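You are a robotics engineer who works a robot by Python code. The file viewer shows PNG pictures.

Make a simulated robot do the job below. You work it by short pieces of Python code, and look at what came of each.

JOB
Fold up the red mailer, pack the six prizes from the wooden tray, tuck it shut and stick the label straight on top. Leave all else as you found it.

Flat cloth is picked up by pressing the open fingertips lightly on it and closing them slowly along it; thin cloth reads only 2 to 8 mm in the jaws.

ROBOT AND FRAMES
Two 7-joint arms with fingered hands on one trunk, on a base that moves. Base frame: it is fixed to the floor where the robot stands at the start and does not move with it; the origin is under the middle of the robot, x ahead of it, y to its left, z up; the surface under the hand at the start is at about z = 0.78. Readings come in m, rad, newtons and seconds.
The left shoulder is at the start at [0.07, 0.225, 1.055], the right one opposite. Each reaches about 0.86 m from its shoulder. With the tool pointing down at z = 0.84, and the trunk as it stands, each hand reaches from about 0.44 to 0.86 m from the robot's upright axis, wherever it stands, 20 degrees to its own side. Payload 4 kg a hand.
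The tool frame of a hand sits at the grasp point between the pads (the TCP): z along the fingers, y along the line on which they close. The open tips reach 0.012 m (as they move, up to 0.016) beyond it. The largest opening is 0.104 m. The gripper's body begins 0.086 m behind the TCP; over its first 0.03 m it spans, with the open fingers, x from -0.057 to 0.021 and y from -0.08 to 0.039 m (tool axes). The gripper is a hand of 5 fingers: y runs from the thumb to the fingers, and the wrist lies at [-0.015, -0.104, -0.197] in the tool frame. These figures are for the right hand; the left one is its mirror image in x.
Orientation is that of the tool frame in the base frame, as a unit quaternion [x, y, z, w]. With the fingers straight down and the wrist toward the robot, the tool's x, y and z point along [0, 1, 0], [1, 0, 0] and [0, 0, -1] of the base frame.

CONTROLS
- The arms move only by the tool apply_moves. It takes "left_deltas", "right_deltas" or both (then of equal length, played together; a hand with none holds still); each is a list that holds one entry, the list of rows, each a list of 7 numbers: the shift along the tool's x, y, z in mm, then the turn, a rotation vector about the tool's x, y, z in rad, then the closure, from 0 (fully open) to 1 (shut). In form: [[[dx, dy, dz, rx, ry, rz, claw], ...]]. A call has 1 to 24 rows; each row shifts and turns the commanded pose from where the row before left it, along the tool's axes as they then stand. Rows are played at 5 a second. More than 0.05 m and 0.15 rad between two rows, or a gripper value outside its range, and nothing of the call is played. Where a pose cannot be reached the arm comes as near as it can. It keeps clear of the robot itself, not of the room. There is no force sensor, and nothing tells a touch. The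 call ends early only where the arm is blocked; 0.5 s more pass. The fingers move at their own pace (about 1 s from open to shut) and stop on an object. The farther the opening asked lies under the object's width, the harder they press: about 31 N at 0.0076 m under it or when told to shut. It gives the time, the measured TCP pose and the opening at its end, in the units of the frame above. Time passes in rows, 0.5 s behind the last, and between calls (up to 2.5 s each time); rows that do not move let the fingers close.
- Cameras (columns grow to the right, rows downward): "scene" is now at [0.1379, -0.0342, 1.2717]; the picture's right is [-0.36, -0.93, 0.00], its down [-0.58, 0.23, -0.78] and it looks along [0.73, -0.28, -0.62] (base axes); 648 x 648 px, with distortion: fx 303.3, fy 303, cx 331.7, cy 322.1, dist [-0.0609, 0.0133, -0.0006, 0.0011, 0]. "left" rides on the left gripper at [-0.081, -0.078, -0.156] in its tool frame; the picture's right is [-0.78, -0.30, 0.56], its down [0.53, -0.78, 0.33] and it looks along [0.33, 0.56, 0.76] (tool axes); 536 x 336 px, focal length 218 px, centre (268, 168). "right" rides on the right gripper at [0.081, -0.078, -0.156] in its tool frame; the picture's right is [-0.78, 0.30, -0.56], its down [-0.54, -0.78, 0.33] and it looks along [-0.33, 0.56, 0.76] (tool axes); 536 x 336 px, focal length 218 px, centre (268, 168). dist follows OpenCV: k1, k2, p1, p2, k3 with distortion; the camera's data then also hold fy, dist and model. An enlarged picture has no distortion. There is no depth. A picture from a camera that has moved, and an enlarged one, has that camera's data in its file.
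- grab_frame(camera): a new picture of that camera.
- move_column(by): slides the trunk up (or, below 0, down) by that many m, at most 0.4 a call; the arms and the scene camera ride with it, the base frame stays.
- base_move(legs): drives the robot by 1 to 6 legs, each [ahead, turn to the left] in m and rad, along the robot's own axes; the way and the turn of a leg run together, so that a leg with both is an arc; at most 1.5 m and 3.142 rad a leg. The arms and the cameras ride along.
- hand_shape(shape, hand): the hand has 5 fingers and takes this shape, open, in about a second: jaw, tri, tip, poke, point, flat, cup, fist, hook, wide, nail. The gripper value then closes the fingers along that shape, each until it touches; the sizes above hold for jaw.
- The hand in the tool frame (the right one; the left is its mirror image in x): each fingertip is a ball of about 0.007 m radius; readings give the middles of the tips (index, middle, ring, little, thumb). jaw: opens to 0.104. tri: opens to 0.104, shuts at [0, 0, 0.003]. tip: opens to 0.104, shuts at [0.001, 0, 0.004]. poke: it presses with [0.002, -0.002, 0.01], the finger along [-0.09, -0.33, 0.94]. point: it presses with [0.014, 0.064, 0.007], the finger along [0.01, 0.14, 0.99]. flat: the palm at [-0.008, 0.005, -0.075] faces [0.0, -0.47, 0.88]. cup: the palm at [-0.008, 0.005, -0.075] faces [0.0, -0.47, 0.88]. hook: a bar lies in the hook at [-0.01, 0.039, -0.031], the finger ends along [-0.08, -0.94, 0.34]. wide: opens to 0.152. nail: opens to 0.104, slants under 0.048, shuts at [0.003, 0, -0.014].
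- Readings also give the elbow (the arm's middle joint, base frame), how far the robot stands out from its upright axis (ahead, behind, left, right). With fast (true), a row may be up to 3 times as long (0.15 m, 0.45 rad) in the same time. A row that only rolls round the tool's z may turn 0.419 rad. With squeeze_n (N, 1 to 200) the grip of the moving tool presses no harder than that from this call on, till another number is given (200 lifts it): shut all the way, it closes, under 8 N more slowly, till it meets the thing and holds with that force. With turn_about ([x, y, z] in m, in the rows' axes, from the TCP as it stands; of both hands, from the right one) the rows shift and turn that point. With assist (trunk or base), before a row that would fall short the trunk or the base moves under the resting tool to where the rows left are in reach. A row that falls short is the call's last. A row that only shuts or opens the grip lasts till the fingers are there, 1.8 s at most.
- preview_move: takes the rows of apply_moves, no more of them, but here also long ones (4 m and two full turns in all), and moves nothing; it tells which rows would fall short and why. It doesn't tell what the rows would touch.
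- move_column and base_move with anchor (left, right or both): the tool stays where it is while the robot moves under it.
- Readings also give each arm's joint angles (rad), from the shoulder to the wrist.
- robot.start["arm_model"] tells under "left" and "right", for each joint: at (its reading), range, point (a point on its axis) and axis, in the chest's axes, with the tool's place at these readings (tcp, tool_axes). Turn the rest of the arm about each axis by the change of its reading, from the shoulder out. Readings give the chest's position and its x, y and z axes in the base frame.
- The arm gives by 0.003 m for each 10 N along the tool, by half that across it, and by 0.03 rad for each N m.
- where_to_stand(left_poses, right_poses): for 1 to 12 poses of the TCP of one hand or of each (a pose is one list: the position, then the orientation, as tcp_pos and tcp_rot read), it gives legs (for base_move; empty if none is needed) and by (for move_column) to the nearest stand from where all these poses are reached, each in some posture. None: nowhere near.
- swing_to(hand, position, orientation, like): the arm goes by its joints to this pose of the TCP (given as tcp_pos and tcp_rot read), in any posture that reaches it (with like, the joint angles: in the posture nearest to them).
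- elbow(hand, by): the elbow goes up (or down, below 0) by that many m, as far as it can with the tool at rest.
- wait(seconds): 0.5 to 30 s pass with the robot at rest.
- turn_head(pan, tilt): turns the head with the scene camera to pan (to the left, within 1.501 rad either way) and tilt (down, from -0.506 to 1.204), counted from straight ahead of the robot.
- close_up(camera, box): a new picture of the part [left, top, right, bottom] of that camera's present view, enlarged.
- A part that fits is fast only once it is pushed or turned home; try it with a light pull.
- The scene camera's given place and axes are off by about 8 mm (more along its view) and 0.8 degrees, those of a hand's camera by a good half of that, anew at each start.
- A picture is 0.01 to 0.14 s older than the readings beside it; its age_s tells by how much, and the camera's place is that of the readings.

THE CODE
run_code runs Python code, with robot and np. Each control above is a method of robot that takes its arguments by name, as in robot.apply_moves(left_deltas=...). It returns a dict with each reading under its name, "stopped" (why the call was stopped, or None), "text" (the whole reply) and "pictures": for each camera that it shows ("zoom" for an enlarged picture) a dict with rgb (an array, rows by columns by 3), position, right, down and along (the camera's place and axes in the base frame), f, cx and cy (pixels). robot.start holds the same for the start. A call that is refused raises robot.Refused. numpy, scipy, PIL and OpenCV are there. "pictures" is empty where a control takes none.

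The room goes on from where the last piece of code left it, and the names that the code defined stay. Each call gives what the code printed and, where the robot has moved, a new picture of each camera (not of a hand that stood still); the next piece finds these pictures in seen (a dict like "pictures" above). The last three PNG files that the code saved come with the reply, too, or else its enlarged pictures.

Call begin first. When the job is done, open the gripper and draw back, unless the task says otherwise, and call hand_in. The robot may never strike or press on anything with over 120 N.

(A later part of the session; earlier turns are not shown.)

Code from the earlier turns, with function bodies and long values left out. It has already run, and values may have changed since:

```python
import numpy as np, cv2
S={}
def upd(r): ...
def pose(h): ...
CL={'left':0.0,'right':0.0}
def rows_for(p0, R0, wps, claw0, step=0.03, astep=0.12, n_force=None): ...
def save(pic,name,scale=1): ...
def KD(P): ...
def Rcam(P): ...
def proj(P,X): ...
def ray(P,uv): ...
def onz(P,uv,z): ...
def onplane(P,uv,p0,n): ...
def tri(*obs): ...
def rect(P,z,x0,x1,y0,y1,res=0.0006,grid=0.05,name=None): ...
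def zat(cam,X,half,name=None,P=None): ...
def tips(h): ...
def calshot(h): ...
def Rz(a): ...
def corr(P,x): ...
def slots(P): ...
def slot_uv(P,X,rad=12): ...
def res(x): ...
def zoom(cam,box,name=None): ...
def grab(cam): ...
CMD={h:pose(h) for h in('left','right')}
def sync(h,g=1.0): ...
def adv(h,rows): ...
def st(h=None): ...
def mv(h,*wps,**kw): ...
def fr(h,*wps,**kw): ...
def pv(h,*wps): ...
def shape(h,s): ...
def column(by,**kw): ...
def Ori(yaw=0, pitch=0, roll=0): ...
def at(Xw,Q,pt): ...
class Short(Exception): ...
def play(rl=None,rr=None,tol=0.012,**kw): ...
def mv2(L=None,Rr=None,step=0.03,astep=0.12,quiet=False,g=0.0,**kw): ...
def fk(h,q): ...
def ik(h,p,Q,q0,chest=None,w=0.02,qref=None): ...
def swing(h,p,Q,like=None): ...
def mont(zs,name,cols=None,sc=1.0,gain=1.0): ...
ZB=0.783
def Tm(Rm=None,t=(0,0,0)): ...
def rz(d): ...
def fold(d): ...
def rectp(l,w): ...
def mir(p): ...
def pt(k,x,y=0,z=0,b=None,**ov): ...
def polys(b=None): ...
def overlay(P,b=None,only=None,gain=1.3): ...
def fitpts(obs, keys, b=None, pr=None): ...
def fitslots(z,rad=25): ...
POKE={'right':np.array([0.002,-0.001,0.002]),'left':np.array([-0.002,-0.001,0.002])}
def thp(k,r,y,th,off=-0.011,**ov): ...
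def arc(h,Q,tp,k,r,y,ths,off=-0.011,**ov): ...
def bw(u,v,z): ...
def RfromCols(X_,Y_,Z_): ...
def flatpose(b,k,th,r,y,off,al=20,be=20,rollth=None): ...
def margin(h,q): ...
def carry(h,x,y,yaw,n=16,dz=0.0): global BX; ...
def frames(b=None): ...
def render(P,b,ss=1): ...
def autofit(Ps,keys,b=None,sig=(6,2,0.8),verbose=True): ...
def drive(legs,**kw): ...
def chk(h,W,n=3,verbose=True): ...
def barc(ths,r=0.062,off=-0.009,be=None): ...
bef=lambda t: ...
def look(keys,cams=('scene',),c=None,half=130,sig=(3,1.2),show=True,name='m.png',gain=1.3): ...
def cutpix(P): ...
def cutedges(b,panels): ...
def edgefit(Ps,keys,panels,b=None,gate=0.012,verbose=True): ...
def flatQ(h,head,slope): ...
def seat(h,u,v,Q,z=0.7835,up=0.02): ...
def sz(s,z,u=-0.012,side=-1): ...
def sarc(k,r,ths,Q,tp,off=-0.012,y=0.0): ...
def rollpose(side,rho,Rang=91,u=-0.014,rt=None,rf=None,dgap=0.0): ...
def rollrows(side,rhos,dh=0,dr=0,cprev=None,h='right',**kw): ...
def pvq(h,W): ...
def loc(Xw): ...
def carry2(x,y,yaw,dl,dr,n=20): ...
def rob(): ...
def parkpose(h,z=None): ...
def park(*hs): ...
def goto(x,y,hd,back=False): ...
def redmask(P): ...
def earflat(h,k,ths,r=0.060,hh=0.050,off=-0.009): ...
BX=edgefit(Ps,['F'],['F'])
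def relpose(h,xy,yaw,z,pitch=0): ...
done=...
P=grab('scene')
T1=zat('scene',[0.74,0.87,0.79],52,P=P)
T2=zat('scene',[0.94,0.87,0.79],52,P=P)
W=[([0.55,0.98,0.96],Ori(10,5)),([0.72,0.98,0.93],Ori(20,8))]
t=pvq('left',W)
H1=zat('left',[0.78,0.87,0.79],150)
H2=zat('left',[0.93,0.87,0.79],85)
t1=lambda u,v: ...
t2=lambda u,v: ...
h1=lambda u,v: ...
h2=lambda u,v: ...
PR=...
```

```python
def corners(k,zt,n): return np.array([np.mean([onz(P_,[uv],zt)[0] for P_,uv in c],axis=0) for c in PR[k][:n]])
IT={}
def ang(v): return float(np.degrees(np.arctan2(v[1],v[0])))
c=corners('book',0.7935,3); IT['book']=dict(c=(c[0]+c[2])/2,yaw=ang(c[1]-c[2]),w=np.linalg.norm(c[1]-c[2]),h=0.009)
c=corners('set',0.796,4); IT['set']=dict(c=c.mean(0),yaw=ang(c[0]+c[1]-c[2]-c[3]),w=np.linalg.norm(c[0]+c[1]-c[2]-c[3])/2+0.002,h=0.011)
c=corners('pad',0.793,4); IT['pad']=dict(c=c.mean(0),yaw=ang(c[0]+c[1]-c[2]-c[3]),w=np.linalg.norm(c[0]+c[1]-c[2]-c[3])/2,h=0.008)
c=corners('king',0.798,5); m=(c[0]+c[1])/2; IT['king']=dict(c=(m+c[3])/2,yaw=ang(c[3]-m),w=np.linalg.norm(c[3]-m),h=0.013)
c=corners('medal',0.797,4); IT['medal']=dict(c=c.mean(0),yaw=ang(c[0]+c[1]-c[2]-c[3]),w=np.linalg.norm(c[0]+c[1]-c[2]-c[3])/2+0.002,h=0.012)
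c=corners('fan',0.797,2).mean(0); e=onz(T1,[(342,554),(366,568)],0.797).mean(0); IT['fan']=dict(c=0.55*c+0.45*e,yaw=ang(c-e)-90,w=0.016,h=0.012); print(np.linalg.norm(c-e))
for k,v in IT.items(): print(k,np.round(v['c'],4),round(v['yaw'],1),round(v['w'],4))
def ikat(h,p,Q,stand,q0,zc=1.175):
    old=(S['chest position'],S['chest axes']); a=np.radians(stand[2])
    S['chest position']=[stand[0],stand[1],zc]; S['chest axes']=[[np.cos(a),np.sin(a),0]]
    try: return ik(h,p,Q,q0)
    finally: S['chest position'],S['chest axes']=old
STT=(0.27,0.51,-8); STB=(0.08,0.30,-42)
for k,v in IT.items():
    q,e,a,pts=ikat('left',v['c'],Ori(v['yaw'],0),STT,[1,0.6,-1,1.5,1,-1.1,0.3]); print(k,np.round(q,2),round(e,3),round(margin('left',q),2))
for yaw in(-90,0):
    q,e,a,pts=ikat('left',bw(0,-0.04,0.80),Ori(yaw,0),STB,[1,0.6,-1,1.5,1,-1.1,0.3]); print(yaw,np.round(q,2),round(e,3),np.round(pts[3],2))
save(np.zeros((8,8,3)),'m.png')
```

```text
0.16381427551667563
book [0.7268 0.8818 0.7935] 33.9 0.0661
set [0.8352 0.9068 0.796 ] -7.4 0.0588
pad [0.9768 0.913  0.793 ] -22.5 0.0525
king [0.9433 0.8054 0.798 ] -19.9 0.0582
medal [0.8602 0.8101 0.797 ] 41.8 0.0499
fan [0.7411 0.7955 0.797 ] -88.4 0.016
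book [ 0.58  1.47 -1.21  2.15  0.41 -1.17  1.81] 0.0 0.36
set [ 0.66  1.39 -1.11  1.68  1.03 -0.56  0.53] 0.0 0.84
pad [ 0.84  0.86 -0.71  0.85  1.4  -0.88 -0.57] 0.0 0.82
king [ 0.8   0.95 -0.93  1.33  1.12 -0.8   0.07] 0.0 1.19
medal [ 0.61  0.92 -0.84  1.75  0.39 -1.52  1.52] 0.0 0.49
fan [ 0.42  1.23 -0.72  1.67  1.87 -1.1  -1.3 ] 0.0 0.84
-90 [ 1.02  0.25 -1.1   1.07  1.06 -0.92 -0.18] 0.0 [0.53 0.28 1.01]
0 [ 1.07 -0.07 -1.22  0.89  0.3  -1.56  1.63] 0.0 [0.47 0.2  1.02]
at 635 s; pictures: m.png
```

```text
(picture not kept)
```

```python
def travel(): return relpose('left',(0.34,0.34),-35,0.96)
fr('left',([0.58,0.95,0.96],Ori(0,0)),travel(),quiet=True)
shape('left','tri')
goto(*STT); upd(robot.turn_head(pan=0.55,tilt=0.7))
def hover(k,dz=0.035,extra=0.018,xo=0.002):
    v=IT[k]; Q=Ori(v['yaw'],1.0); p=v['c']-Q.apply([xo,0,0]); p[2]=0.796; c=1-(v['w']+extra)/0.104
    W=[(p+[-0.06,0.03,0.13],Q,c),(p+[0,0,0.08],Q),(p+[0,0,dz],Q)]
    t=pvq('left',W); assert 'every' in t,t
    fr('left',*W); v['p']=p; v['Q']=Q
    return p
def hview(k):
    v=IT[k]; zs=zat('scene',v['c'],45); zl=zat('left',v['c']+[0,0,0.015],120)
    ims=[]
    for z_ in(zs,zl):
        im=np.clip(np.array(z_['rgb'])*1.6,0,255).astype(np.uint8).copy()
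        for t in tips('left')[[0,1,4]]:
            uv=proj(z_,[t[0],t[1],v['c'][2]-0.002])[0]; cv2.circle(im,(int(uv[0]),int(uv[1])),4,(0,255,255),1)
        ims.append(im)
    mont(ims,'m.png',sc=1.3)
hover('fan'); hview('fan'); print(S['left_fingertips'])
```

```text
[[0.0, 0.14], [0.08, 0.0], [0.0, -0.67]]
base [0.2746, 0.5103, -0.148] chest [0.2735, 0.5135, 1.1765]
left [0.7366 0.7946 0.8295] err mm [-2.5 -0.8 -1.5] rot 0.007 gap 0.0319 q [ 0.13  1.07 -0.18  1.75  1.69 -1.37 -1.2 ]
[[-0.0083, 0.0246, 0.0037], [0.0086, 0.0231, 0.0036], [0.0248, -0.0064, -0.0557], [0.0365, -0.0078, -0.0623], [-0.0006, -0.0253, 0.0029]]
at 647 s; pictures: scene, right, left, m.png
```

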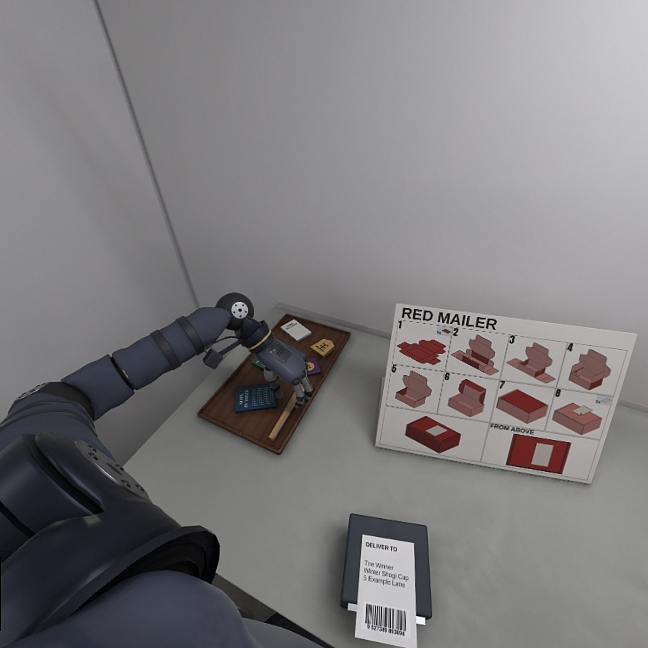

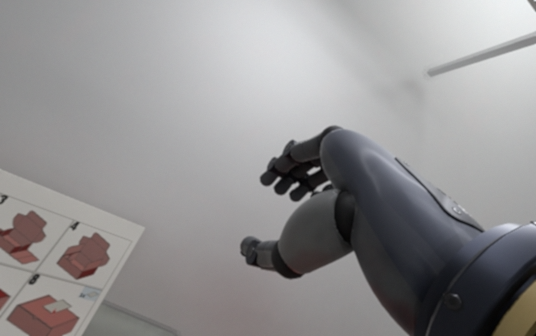

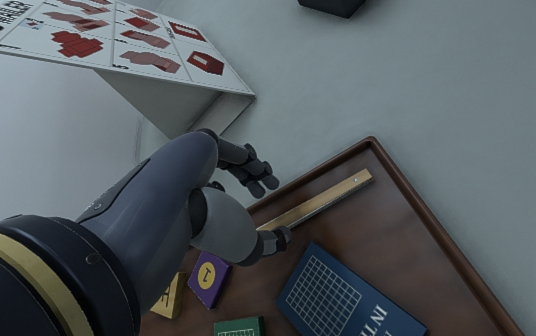

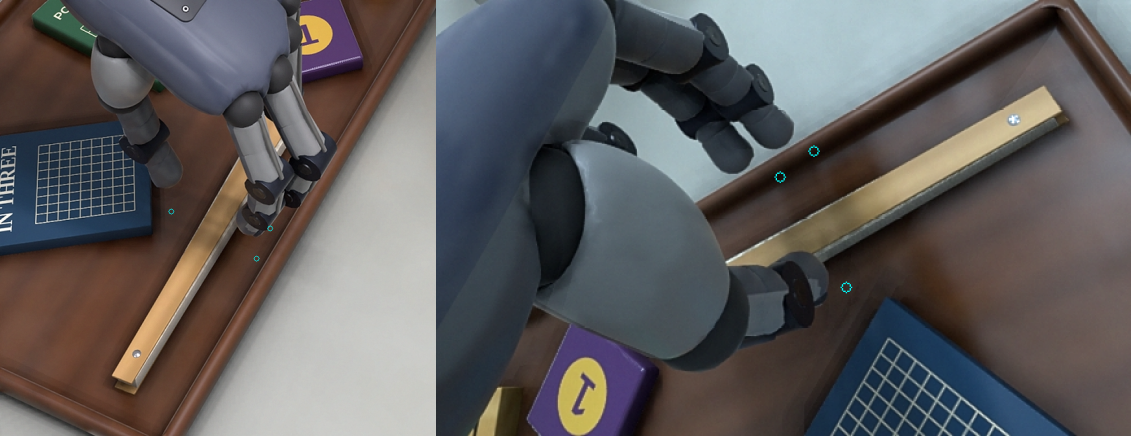

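```python
def pick(k,extra=0.011,sq=12,dz=0.0):
    v=IT[k]; c=1-(v['w']+extra)/0.104
    if abs(c-CL['left'])>0.01: mv('left',(None,None,c,1),(None,None,None,2),quiet=True)
    mv('left',(v['p']+[0,0,0.012],v['Q']),(v['p']+[0,0,dz],v['Q'],None,3),step=0.012)
    mv('left',(None,None,1.0,1),(None,None,None,3),squeeze_n=sq)
    mv('left',(v['p']+[0,0,0.05],v['Q']),step=0.01); print(S['left_fingertips'])
    zs=zat('scene',v['c']+[0,0,0.04],50); zl=zat('left',v['c']+[0,0,0.05],130); mont([zs,zl],'m.png',sc=1.2,gain=1.6)
IT['fan']['p']+=np.array([0,0.001,0]); pick('fan')
```

```text
left [0.7388 0.7974 0.7975] err mm [-0.3  1.   1.5] rot 0.006 gap 0.0262 q [ 0.12  1.02 -0.21  1.68  1.65 -1.34 -1.27]
left [0.74   0.7979 0.7971] err mm [0.9 1.5 1.1] rot 0.004 gap 0.0104 q [ 0.11  1.02 -0.21  1.69  1.65 -1.34 -1.27]
left [0.7383 0.7974 0.8463] err mm [-0.8  1.   0.3] rot 0.006 gap 0.0095 q [ 0.13  1.08 -0.16  1.76  1.71 -1.39 -1.18]
[[-0.0095, 0.0084, 0.0038], [0.0092, 0.0101, 0.004], [0.0244, -0.0042, -0.0649], [0.0368, -0.0055, -0.0699], [-0.0004, -0.0143, 0.0033]]
at 652 s; pictures: scene, left, m.png
```

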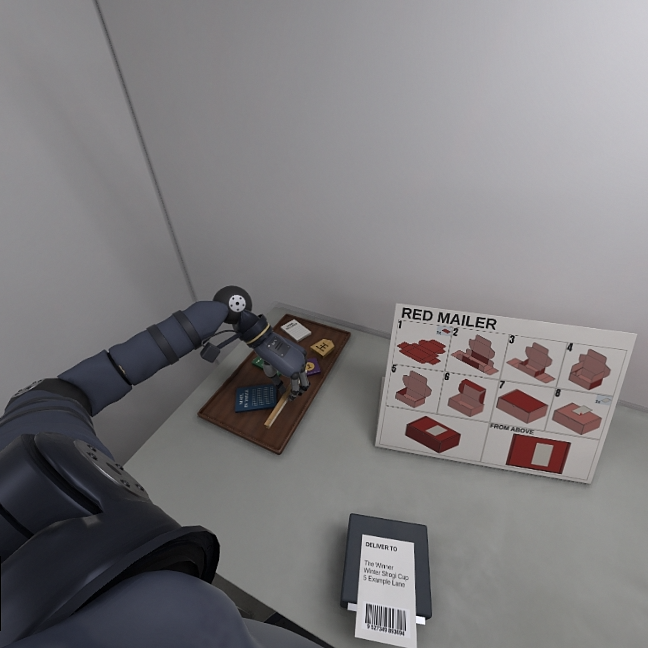

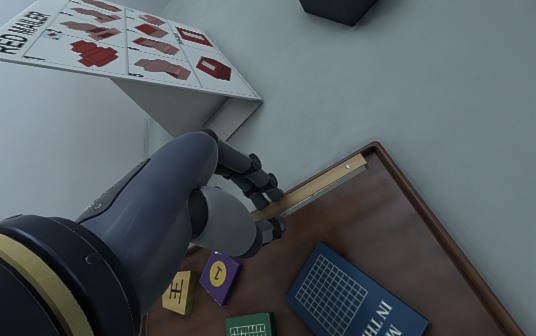

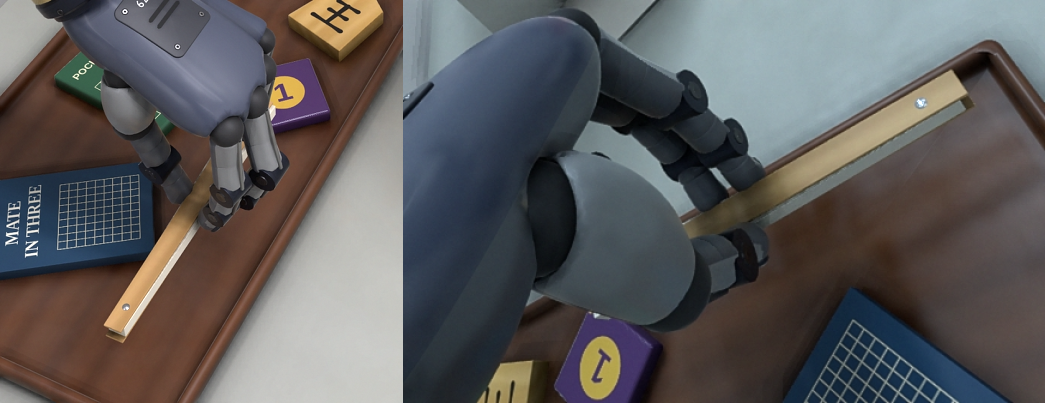

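```python
def tobox():
    p,Q=CMD['left']; W=[([p[0]-0.02,p[1]+0.01,0.93],Q),travel()]
    t=pvq('left',W); assert 'every' in t,t
    fr('left',*W,quiet=True)
    goto(*STB,back=True); upd(robot.turn_head(pan=0.1,tilt=0.72))
    global BX
    b,Ps=look(['x','y','yaw'],('scene',),c=pt('base',0,0.0,0.10),half=110,sig=(3,1.5,),show=False); BX=b
    print('gap',S['left_finger_gap'])
def place(u,v,yaw,zfloor,pitch=1.0,opn=0.012,grab_h=0.012):
    Q=Ori(BX['yaw']+yaw,pitch); p=bw(u,v,zfloor+grab_h+0.001)
    W=[(bw(min(u,0)-0.03,v+0.10,0.95),Q),(bw(min(u,0.02),v,0.92),Q),(bw(u,v,0.87),Q),(p+[0,0,0.02],Q)]
    t=pvq('left',W); assert 'every' in t,t
    fr('left',*W); mv('left',(p,Q),step=0.006)
    c=1-(S['left_finger_gap']+0.003+opn)/0.104
    mv('left',(None,None,c,1),(None,None,None,3),quiet=True)
    mv('left',(p+[0,0,0.04],Q),step=0.012,quiet=True)
    fr('left',(bw(min(u,0.02),v,0.92),Q),(bw(-0.05,v+0.14,0.96),Q),travel(),quiet=True)
    z=zat('scene',pt('base',0,0,0.03),62); save(np.clip(np.array(z['rgb'])*1.4,0,255),'m.png'); return z
def totray():
    goto(*STT); upd(robot.turn_head(pan=0.55,tilt=0.7))
tobox(); z=place(0.041,0.004,0,ZB,pitch=8)
```

```text
[[0.0, 0.97], [-0.29, 0.0], [0.0, -1.56]]
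base [0.0781, 0.3033, -0.713] chest [0.0777, 0.3022, 1.1768]
{'x': 0.5792, 'y': -0.087, 'yaw': -0.3} cost 245
gap 0.0103
left [ 0.6195 -0.0824  0.8165] err mm [-0.7  0.8  0.5] rot 0.003 gap 0.0098 q [ 1.31  0.09 -1.74  1.1   0.65 -1.5   1.9 ]
left [ 0.6208 -0.0823  0.7977] err mm [0.6 0.9 1.7] rot 0.004 gap 0.0087 q [ 1.28  0.08 -1.74  1.06  0.63 -1.46  1.91]
MSG ['left hand out of reach, approached as far as the arm can: row 16 (row 16: joint 4 at its end (1 is at the shoulder); short by 0.025 m and 0.105 rad)']
left [0.5464 0.1951 0.9596] err mm [ -12.  -142.8   -0.4] rot 0.661 gap 0.024 q [ 1.81  1.17 -1.96  2.51  0.76 -1.33  1.52]
right [ 0.2022 -0.2427  1.249 ] err mm [-0.1 -1.1 -1.6] rot 0.002 gap 0.0458 q [ 1.36  1.95 -0.98  2.42  0.9  -0.3   0.99]
Traceback (most recent call last):
  File "code14", line 35, in fr
    def fr(h,*wps,**kw): return mv(h,*wps,g=0.3,**kw)
                                ~~^^^^^^^^^^^^^^^^^^^
  File "code14", line 34, in mv
    return mv2(**{'L' if h=='left' else 'Rr':list(wps)},**kw)
  File "code17", line 31, in mv2
    r=play(rl,rr,**kw)
  File "code17", line 26, in play
    raise Short()
Short
at 677 s; pictures: scene, right, left, 748_zoom.png
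```

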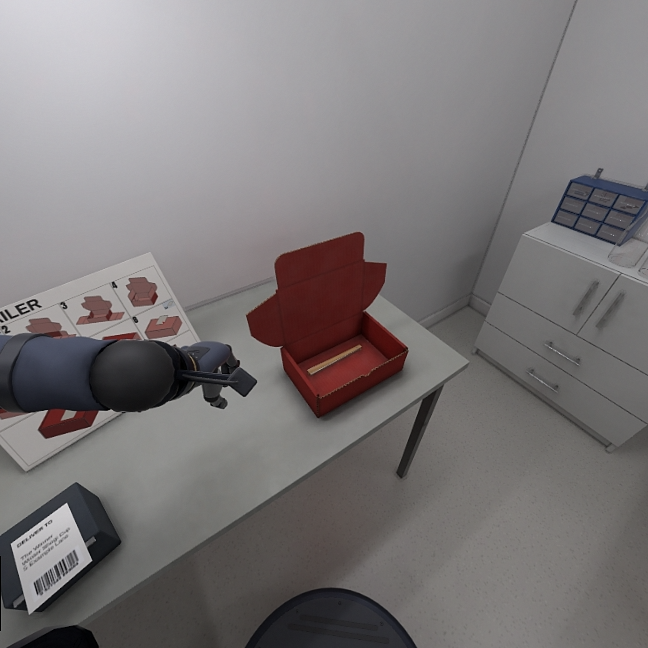

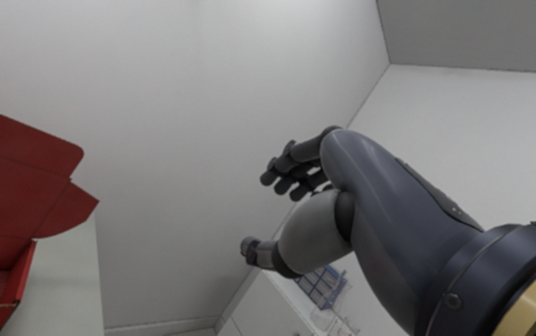

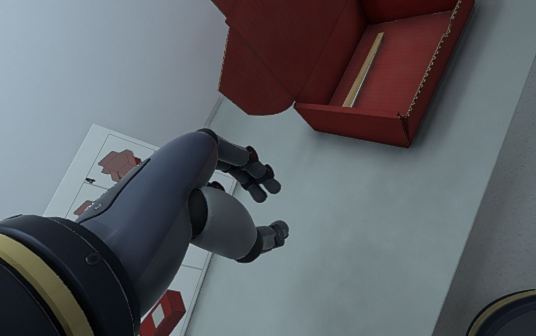

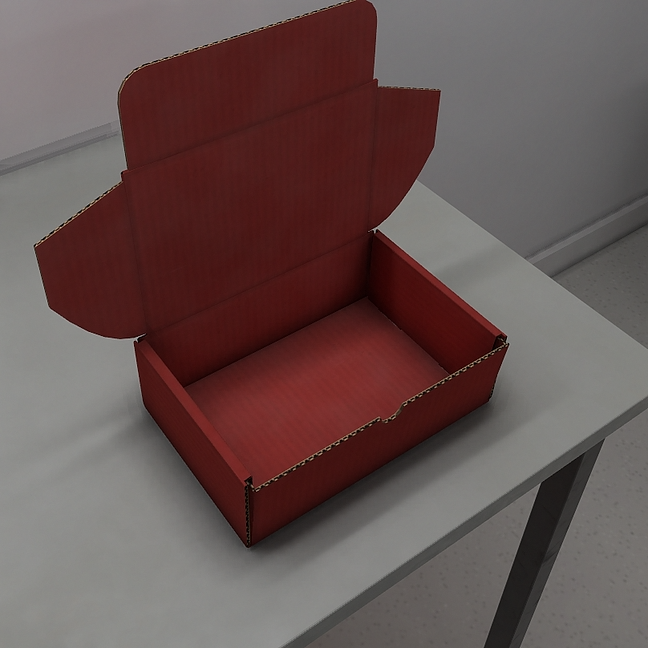

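```python
def place(u,v,yaw,zfloor,pitch=1.0,opn=0.010,grab_h=0.012):
    Q=Ori(BX['yaw']+yaw,pitch); p=bw(u,v,zfloor+grab_h+0.0005)
    W=[(bw(min(u,0)-0.03,v+0.10,0.95),Q),(bw(min(u,0.0),v,0.92),Q),(bw(u,v,0.87),Q),(p+[0,0,0.02],Q)]
    t=pvq('left',W); assert 'every' in t,t
    fr('left',*W); mv('left',(p,Q),step=0.006)
    c=1-(S['left_finger_gap']+0.003+opn)/0.104
    mv('left',(None,None,c,1),(None,None,None,3),quiet=True)
    mv('left',(p+[0,0,0.04],Q),step=0.012,quiet=True)
    fr('left',(bw(min(u,0.0),v,0.92),Q),(bw(-0.05,0.14,0.96),Ori(-80,0)),travel(),quiet=True)
    z=zat('scene',pt('base',0,0,0.03),62); save(np.clip(np.array(z['rgb'])*1.4,0,255),'m.png'); return z
fr('left',([0.55,0.17,0.96],Ori(-80,0)),travel(),quiet=True)
totray(); hover('book',extra=0.016); pick('book',extra=0.016)
```

```text
[[0.0, 1.54], [0.28, 0.0], [0.0, -0.97]]
base [0.274, 0.5148, -0.12] chest [0.2705, 0.5153, 1.1719]
left [0.7277 0.8811 0.8307] err mm [-0.2  1.  -0.3] rot 0.003 gap 0.0824 q [ 1.66  1.48 -2.22  2.23  0.5  -1.22  1.83]
left [0.7273 0.8818 0.797 ] err mm [-0.6  1.7  1. ] rot 0.003 gap 0.0822 q [ 1.56  1.42 -2.22  2.17  0.42 -1.17  1.93]
left [0.7268 0.8804 0.7973] err mm [-1.1  0.3  1.3] rot 0.005 gap 0.0624 q [ 1.56  1.42 -2.22  2.18  0.42 -1.17  1.93]
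left [0.7261 0.8811 0.8474] err mm [-1.8  1.   1.4] rot 0.003 gap 0.0581 q [ 1.64  1.51 -2.13  2.26  0.54 -1.25  1.78]
[[-0.009, 0.0359, 0.003], [0.0087, 0.0368, 0.0034], [0.0253, -0.0049, -0.0648], [0.0366, -0.0067, -0.0704], [-0.0002, -0.0388, 0.0036]]
at 699 s; pictures: scene, right, left, m.png
```

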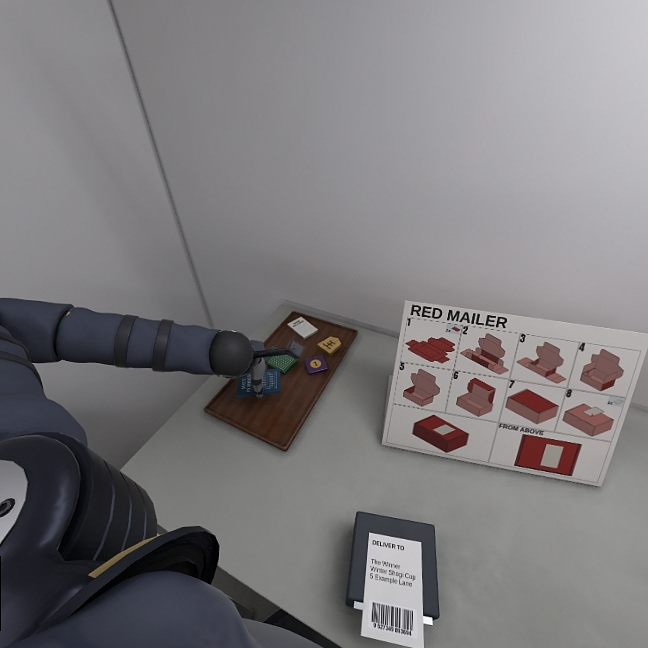

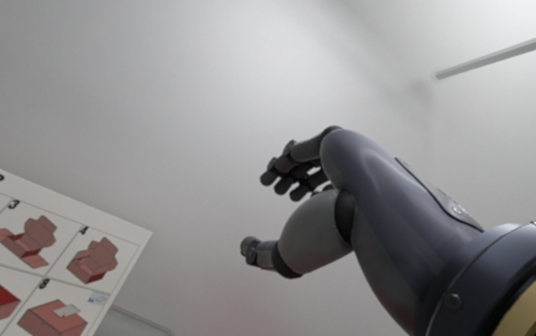

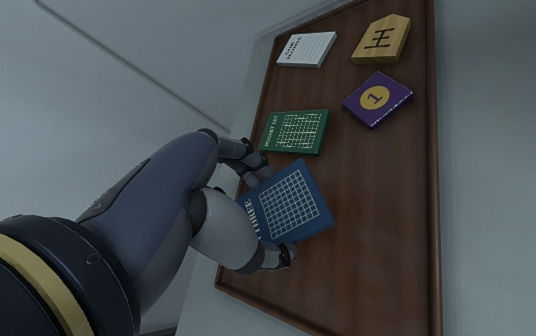

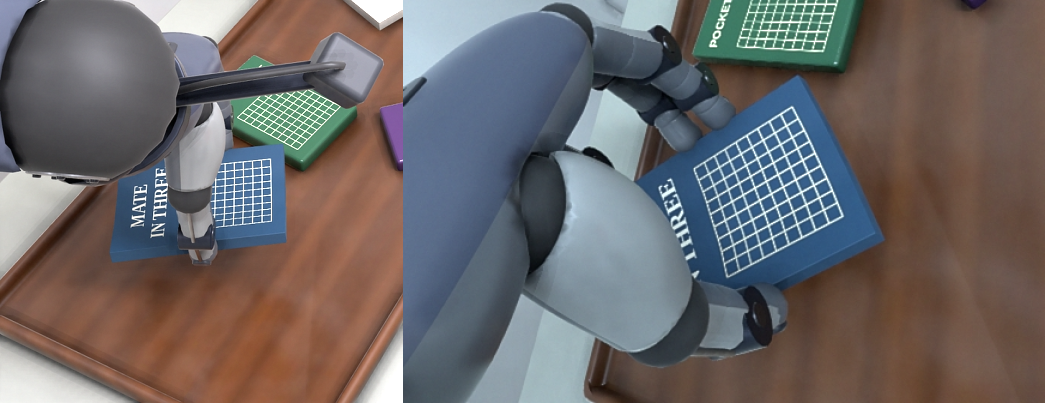

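```python
tobox(); z=place(-0.021,0.040,-90,ZB)
```

```text
[[0.0, 0.97], [-0.29, 0.0], [0.0, -1.59]]
base [0.0794, 0.3008, -0.711] chest [0.0837, 0.3028, 1.1697]
{'x': 0.5892, 'y': -0.0861, 'yaw': -1.5} cost 1804
gap 0.0573
left [ 0.57   -0.0446  0.817 ] err mm [0.7 1.  1.5] rot 0.005 gap 0.0573 q [ 1.37  0.56 -1.75  1.49  1.32 -0.62  0.15]
left [ 0.5688 -0.0456  0.8002] err mm [-0.5 -0.   4.7] rot 0.012 gap 0.0544 q [ 1.32  0.54 -1.75  1.45  1.29 -0.57  0.14]
at 725 s; pictures: scene, right, left, m.png
```

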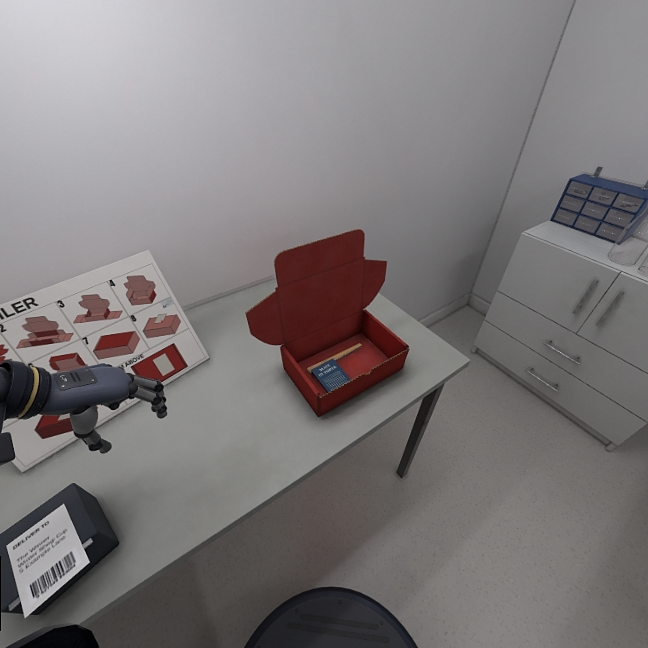

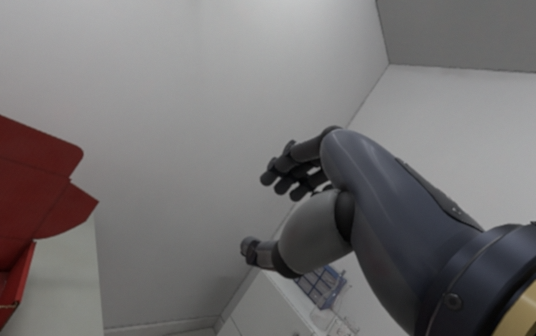

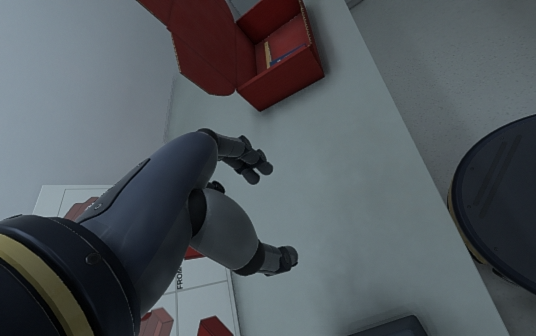

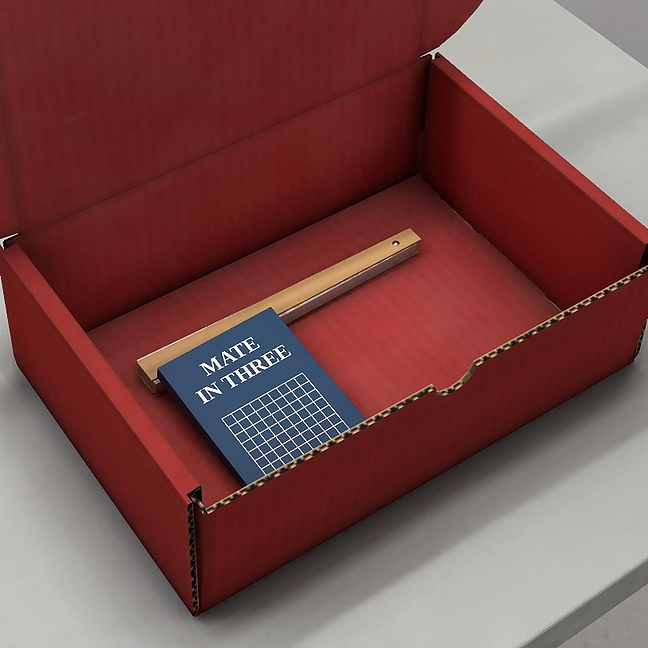

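```python
from scipy import ndimage
def redmask(P):
    im=cv2.GaussianBlur(np.asarray(P['rgb']).astype(np.float32),(0,0),0.7); s=im.sum(2)+1
    red=((im[...,0]-im[...,1])/s>0.12)
    dark=(~red)&(im.mean(2)<78); dark=cv2.dilate(dark.astype(np.uint8),np.ones((3,3)))>0
    w=(~dark|red).astype(np.float32); m=(render(P,BX)>0.5).astype(np.uint8)
    near=cv2.dilate(m,np.ones((61,61)))>0; deep=cv2.erode(m,np.ones((45,45)))>0
    return red.astype(np.float32),w*near*(~deep)
b,Ps=look(['x','y','yaw'],('scene',),c=pt('base',0,0.0,0.10),half=110,sig=(3,1.5,),show=False); BX=b
o1=overlay(Ps[0])
Q=Ori(-91.5,1); p=np.array([0.569,-0.0456,0.7975]); c=1-0.082/0.104
fr('left',(bw(-0.04,0.14,0.95),Q,c),(p+[0,0,0.12],Q),(p+[0,0,0.03],Q),quiet=True); mv('left',(p,Q),step=0.008)
mv('left',(None,None,1.0,1),(None,None,None,3),squeeze_n=8)
p2=bw(-0.021,0.040,0.797)
mv('left',(p2+[0,0,0.001],Ori(BX['yaw']-90,1),None,3))
mv('left',(None,None,1-0.078/0.104,1),(None,None,None,3),quiet=True)
fr('left',(p2+[0,0,0.04],None),(p2+[0,0,0.12],None),(bw(-0.05,0.14,0.96),Ori(-80,0)),travel(),quiet=True)
z=zat('scene',pt('base',0,0,0.03),62); mont([o1,np.clip(np.array(z['rgb'])*1.4,0,255)],'m.png',sc=0.8)
```

```text
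{'x': 0.5893, 'y': -0.0866, 'yaw': -1.5} cost 229
left [ 0.5695 -0.0455  0.7968] err mm [ 0.5  0.1 -0.7] rot 0.003 gap 0.0818 q [ 1.33  0.53 -1.78  1.43  1.31 -0.56  0.13]
left [ 0.5695 -0.0456  0.797 ] err mm [ 0.5 -0.  -0.5] rot 0.003 gap 0.0618 q [ 1.33  0.53 -1.78  1.43  1.31 -0.56  0.13]
left [ 0.5695 -0.0456  0.7969] err mm [ 0.2  0.4 -1.1] rot 0.004 gap 0.0618 q [ 1.33  0.53 -1.78  1.43  1.31 -0.56  0.13]
at 739 s; pictures: scene, left, m.png
```

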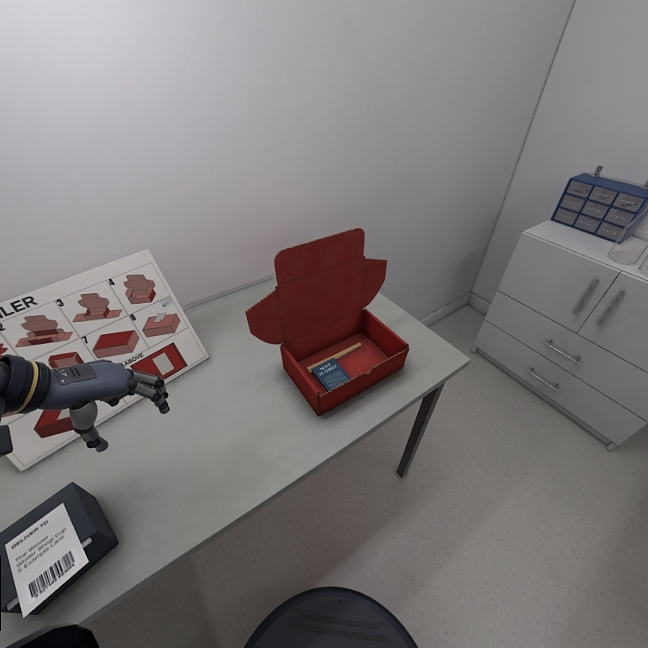

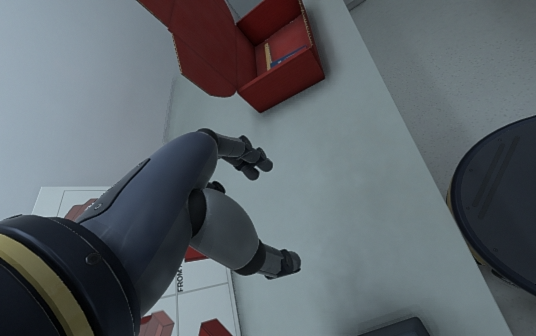

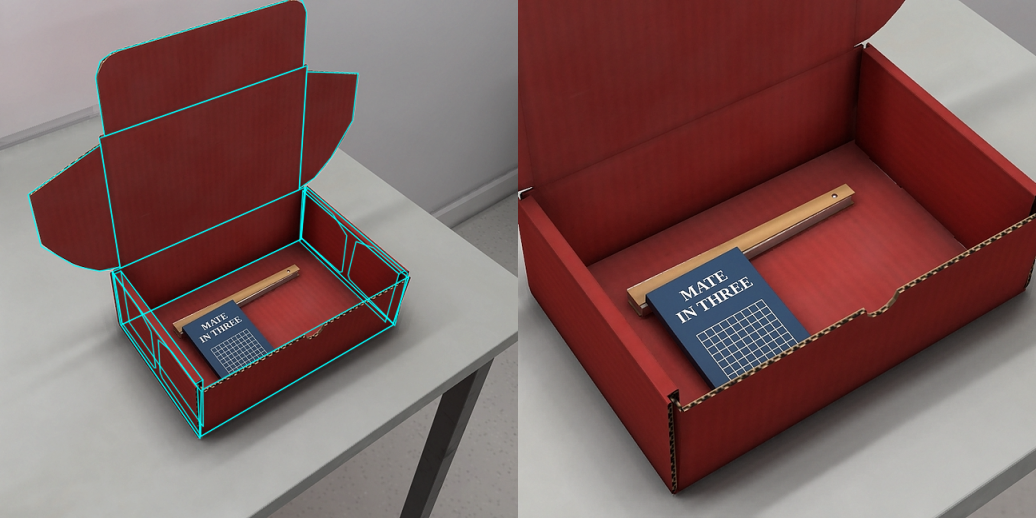

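```python
import inspect
st()
print(BX, rob())
P=zat('scene',bw(0,0,0.80),110)
save(P['rgb'],'a.png') if False else None
```

```text
left [0.5643 0.3372 0.9607] err mm [0.9 0.6 0.5] rot 0.005 gap 0.0793 q [ 1.65  1.9  -1.68  2.39  1.63 -0.93 -0.15]
right [ 0.2045 -0.2407  1.2503] err mm [-0.   1.3 -0.3] rot 0.003 gap 0.0458 q [ 1.31  1.96 -0.91  2.4   0.96 -0.31  0.96]
{'x': 0.589259393058307, 'y': -0.08656800925371338, 'yaw': -1.4599547136965016, 'z': 0.783, 'F': 86.31981984007047, 'B': 88.4853056421109, 'L': 90, 'R': 90, 'Lr': 90, 'Li': 90, 'Rr': 90, 'Ri': 90, 'FL': 90, 'FR': 90, 'BL': 90, 'BR': 90, 'lid': 0, 'WL': 0.0, 'WR': 0.0, 'T': 0.0, 'pitch': 0.0, 'roll': 0.0} (np.float64(0.0821), np.float64(0.3035), np.float64(-0.7156221989916243))
at 739 s; pictures: 796_zoom.png
```

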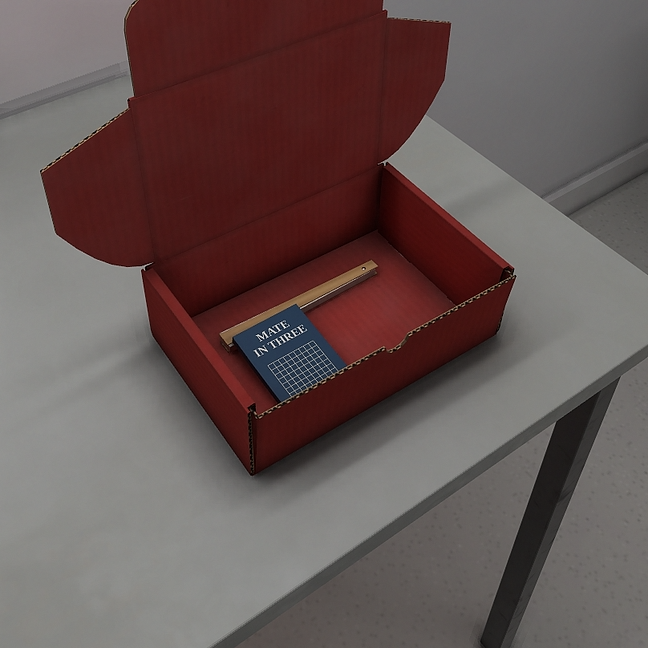

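```python
print(POKE)
P=zat('scene',bw(0,0,0.79),55)
save(np.clip(np.array(P['rgb'])*1.5,0,255),'m.png'); PB=P
```

```text
{'right': array([ 0.002, -0.001,  0.002]), 'left': array([-0.002, -0.001,  0.002])}
at 739 s; pictures: m.png
```

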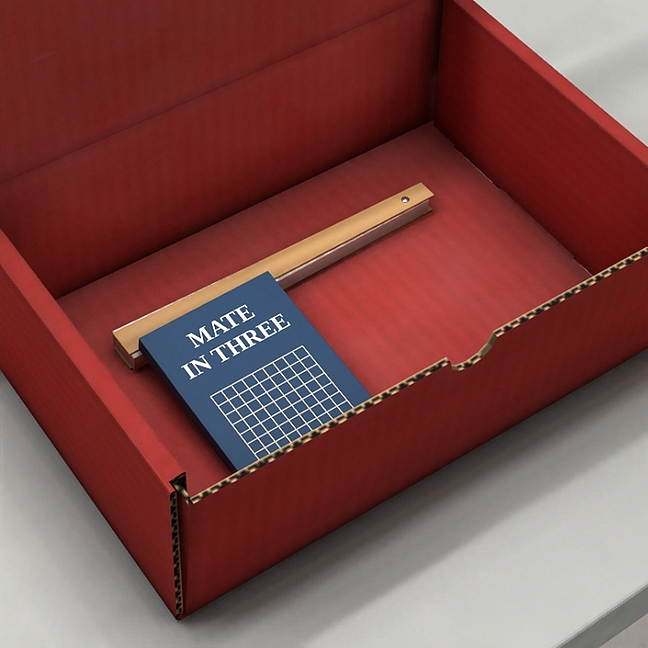

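```python
print('fan top',loc(onz(PB,np.array([[421,183],[434,195],[112,331],[131,355]]),0.797)).round(4))
print('fan bottom',loc(onz(PB,np.array([[433,211],[134,370]]),0.783)).round(4))
print('book top rear',loc(onz(PB,np.array([[267,271],[139,338]]),0.806)).round(4))
print('floor corners',loc(onz(PB,np.array([[433,123],[57,298]]),0.783)).round(4))
print(IT)
Q=Ori(BX['yaw'],8); tp=POKE['right']
W=[(at(bw(-0.06,-0.12,1.05),Ori(BX['yaw']-10,20),tp),Ori(BX['yaw']-10,20)),(at(bw(-0.01,-0.005,0.92),Q,tp),Q),(at(bw(0.005,-0.005,0.793),Q,tp),Q),(at(bw(0.035,-0.005,0.793),Q,tp),Q)]
print(pvq('right',W))
W2=W[:2]+[(at(bw(0.005,0.08,0.85),Q,tp),Q),(at(bw(0.005,0.08,0.793),Q,tp),Q),(at(bw(0.035,0.08,0.793),Q,tp),Q)]
print(pvq('right',W2))
save(np.zeros((8,8,3)),'m.png')
```

```text
fan top [[ 0.0398 -0.0805  0.014 ]
 [ 0.0305 -0.0808  0.014 ]
 [ 0.0417  0.0814  0.014 ]
 [ 0.0262  0.0813  0.014 ]]
fan bottom [[ 0.0329 -0.0833  0.    ]
 [ 0.0287  0.079   0.    ]]
book top rear [[0.0272 0.0127 0.023 ]
 [0.0255 0.0774 0.023 ]]
floor corners [[ 0.0798 -0.1195  0.    ]
 [ 0.0817  0.087   0.    ]]
{'book': {'c': array([0.72679129, 0.88176697, 0.7935    ]), 'yaw': 33.87427475386221, 'w': np.float64(0.0660856179863072), 'h': 0.009, 'p': array([0.72790604, 0.88010644, 0.796     ]), 'Q': Rotation.from_matrix(array([[-5.57372385e-01,  8.30136171e-01,  1.44900808e-02],
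                            [ 8.30262624e-01,  5.57287495e-01,  9.72748941e-03],
                            [-8.67361738e-19,  1.74524064e-02, -9.99847695e-01]]))}, 'set': {'c': array([0.83524078, 0.90681866, 0.796     ]), 'yaw': -7.404618935435009, 'w': np.float64(0.05875827263201209), 'h': 0.011}, 'pad': {'c': array([0.97682203, 0.91298354, 0.793     ]), 'yaw': -22.535492290162097, 'w': np.float64(0.052535432297670936), 'h': 0.008}, 'king': {'c': array([0.94330753, 0.80539067, 0.798     ]), 'yaw': -19.932641138196484, 'w': np.float64(0.058156421273388124), 'h': 0.013}, 'medal': {'c': array([0.86024716, 0.81008748, 0.797     ]), 'yaw': 41.75100728920743, 'w': np.float64(0.04986115917574179), 'h': 0.012}, 'fan': {'c': array([0.74110365, 0.79547858, 0.797     ]), 'yaw': -88.36775955578157, 'w': 0.016, 'h': 0.012, 'p': array([0.73910446, 0.79642161, 0.796     ]), 'Q': Rotation.from_matrix(array([[ 9.99594245e-01,  2.84797785e-02,  4.97116383e-04],
                            [ 2.84841168e-02, -9.99442002e-01, -1.74453250e-02],
                            [-7.58941521e-19,  1.74524064e-02, -9.99847695e-01]]))}}
every row is in reach
every row is in reach
at 739 s; pictures: scene, m.png
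```

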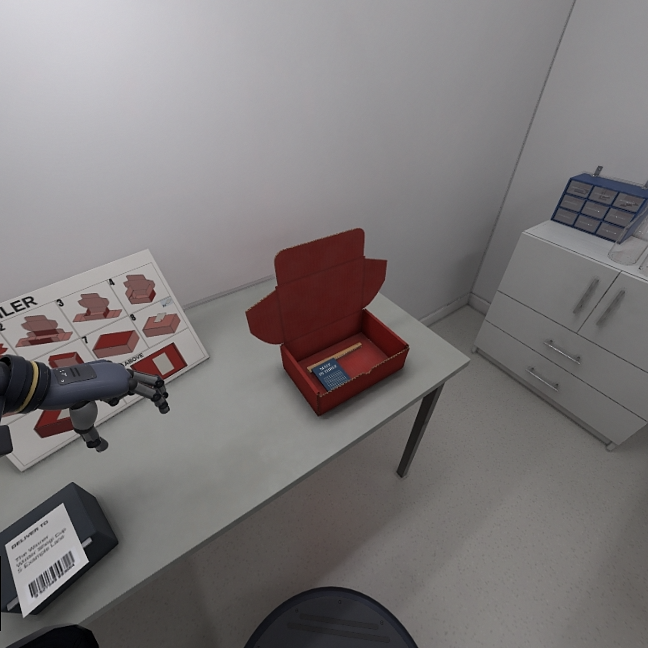

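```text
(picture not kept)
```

```python
shape('right','poke')
Q=Ori(BX['yaw'],8); tp=POKE['right']
Qh=Ori(BX['yaw']-10,20)
fr('right',(at(bw(-0.08,-0.12,1.05),Qh,tp),Qh,1.0),(at(bw(-0.005,0.0,0.92),Q,tp),Q),(at(bw(0.010,0.002,0.83),Q,tp),Q))
print(loc(tips('right')).round(4))
z=zat('scene',bw(0,0,0.82),70); save(np.clip(np.array(z['rgb'])*1.5,0,255),'m.png')
```

```text
right [ 0.5988 -0.086   0.8305] err mm [-1.2  0.8 -1.6] rot 0.008 gap 0.0 q [ 1.11  0.27 -1.33  1.28  0.86 -0.79  0.38]
[[ 0.0105  0.0037  0.0443]
 [-0.001  -0.0085  0.0939]
 [-0.0051 -0.0247  0.1014]
 [-0.0074 -0.0363  0.1071]
 [ 0.0002  0.0061  0.0881]]
at 746 s; pictures: scene, right, m.png
```

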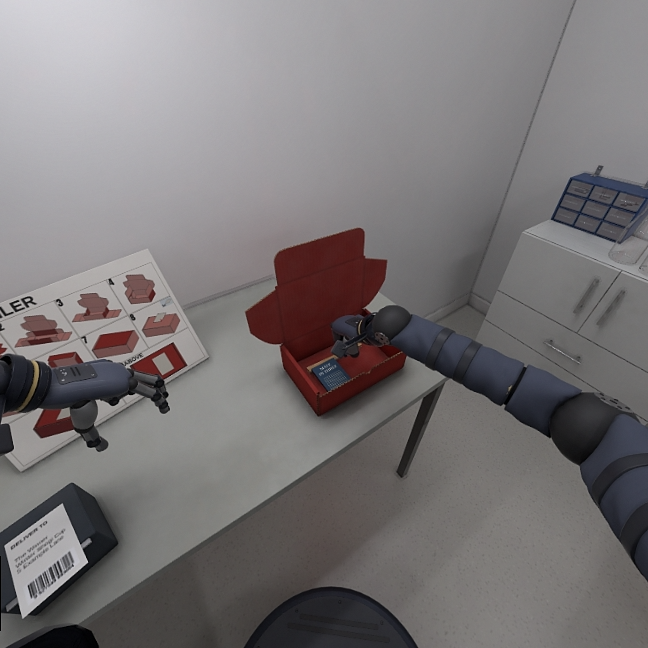

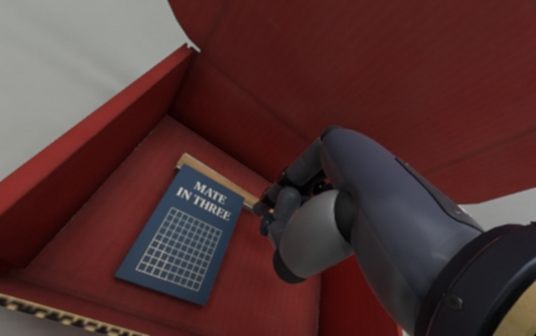

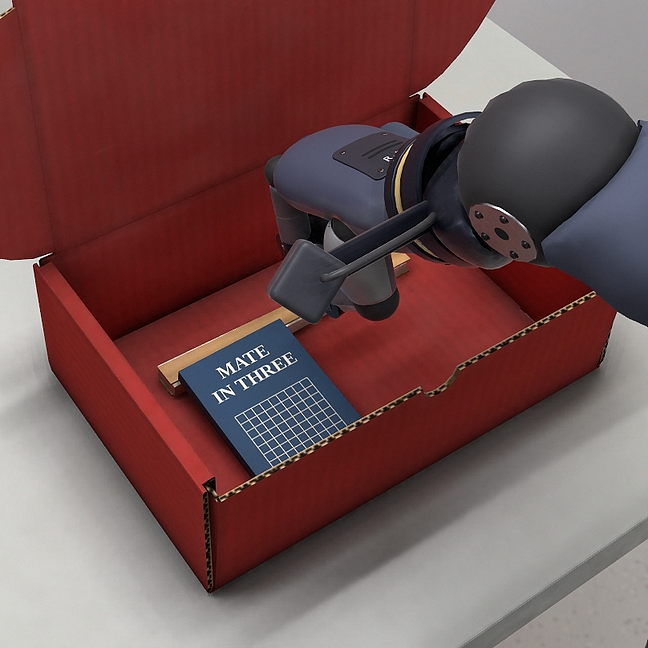

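```python
mv('right',(at(bw(0.012,0.000,0.7925),Q,tp),Q),step=0.012)
mv('right',(at(bw(0.036,0.000,0.7925),Q,tp),Q),step=0.006)
print(loc(tips('right')).round(4)[0])
mv('right',(at(bw(0.026,0.000,0.80),Q,tp),Q),(at(bw(0.0,-0.02,0.90),Q,tp),Q),step=0.02)
z=zat('scene',bw(0,0,0.79),55); save(np.clip(np.array(z['rgb'])*1.5,0,255),'m.png')
```

```text
right [ 0.6008 -0.0867  0.7932] err mm [-1.1  2.2 -1.4] rot 0.009 gap 0.0 q [ 1.05  0.23 -1.34  1.18  0.83 -0.71  0.34]
right [ 0.6229 -0.0872  0.7952] err mm [-3.   2.3  0.6] rot 0.009 gap 0.0 q [ 1.08  0.15 -1.34  1.04  0.89 -0.69  0.27]
[0.0346 0.0031 0.009 ]
right [ 0.5874 -0.1049  0.9019] err mm [-2.   3.7 -0.2] rot 0.007 gap 0.0 q [ 1.2   0.34 -1.28  1.37  0.95 -0.91  0.35]
at 750 s; pictures: scene, right, m.png
```

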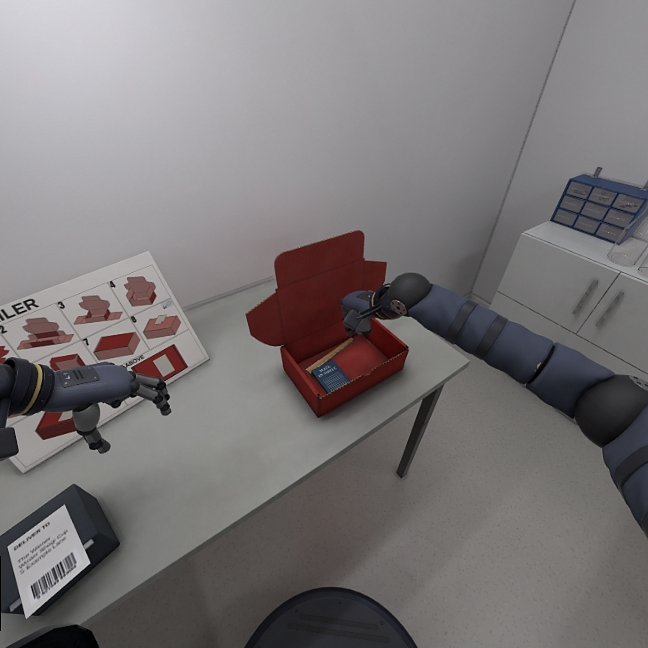

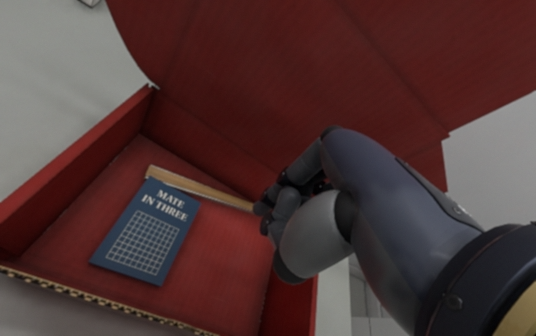

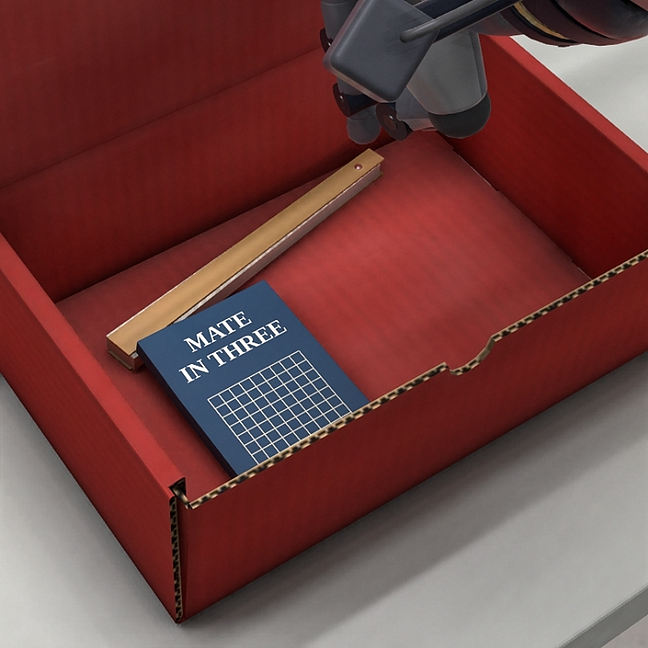

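```python
print('fan top',loc(onz(z,np.array([[368,148],[383,158],[106,336],[130,355]]),0.797)).round(4))
Q=Ori(BX['yaw'],20)
W=[(at(bw(0.022,0.0,0.86),Q,tp),Q),(at(bw(0.030,-0.002,0.7925),Q,tp),Q),(at(bw(0.052,0.006,0.7925),Q,tp),Q)]
print(pvq('right',W))
fr('right',W[0]); mv('right',W[1],step=0.014); mv('right',(at(bw(0.040,0.002,0.7925),Q,tp),Q),W[2],step=0.005)
print(loc(tips('right')).round(4)[0])
mv('right',(at(bw(0.040,0.004,0.80),Q,tp),Q),(at(bw(0.02,-0.02,0.92),Q,tp),Q),step=0.02)
z=zat('scene',bw(0,0,0.79),55); save(np.clip(np.array(z['rgb'])*1.5,0,255),'m.png')
```

```text
fan top [[ 0.0731 -0.0751  0.014 ]
 [ 0.0638 -0.077   0.014 ]
 [ 0.0422  0.0844  0.014 ]
 [ 0.0278  0.0811  0.014 ]]
every row is in reach
right [ 0.6125 -0.0863  0.8626] err mm [1.  2.8 0.4] rot 0.006 gap 0.0 q [ 1.04  0.32 -1.26  1.38  0.66 -0.65  0.47]
right [ 0.6181 -0.0903  0.7941] err mm [-1.3  1.  -0.6] rot 0.007 gap 0.0 q [ 0.97  0.26 -1.3   1.19  0.64 -0.49  0.43]
right [ 0.6404 -0.0824  0.7953] err mm [-1.2  1.5  0.6] rot 0.006 gap 0.0 q [ 0.99  0.19 -1.31  1.1   0.66 -0.47  0.41]
[0.0519 0.0086 0.0098]
right [ 0.6072 -0.1072  0.9219] err mm [-1.7  1.9 -0.3] rot 0.004 gap 0.0 q [ 1.14  0.38 -1.24  1.44  0.8  -0.73  0.43]
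at 756 s; pictures: scene, right, m.png
```

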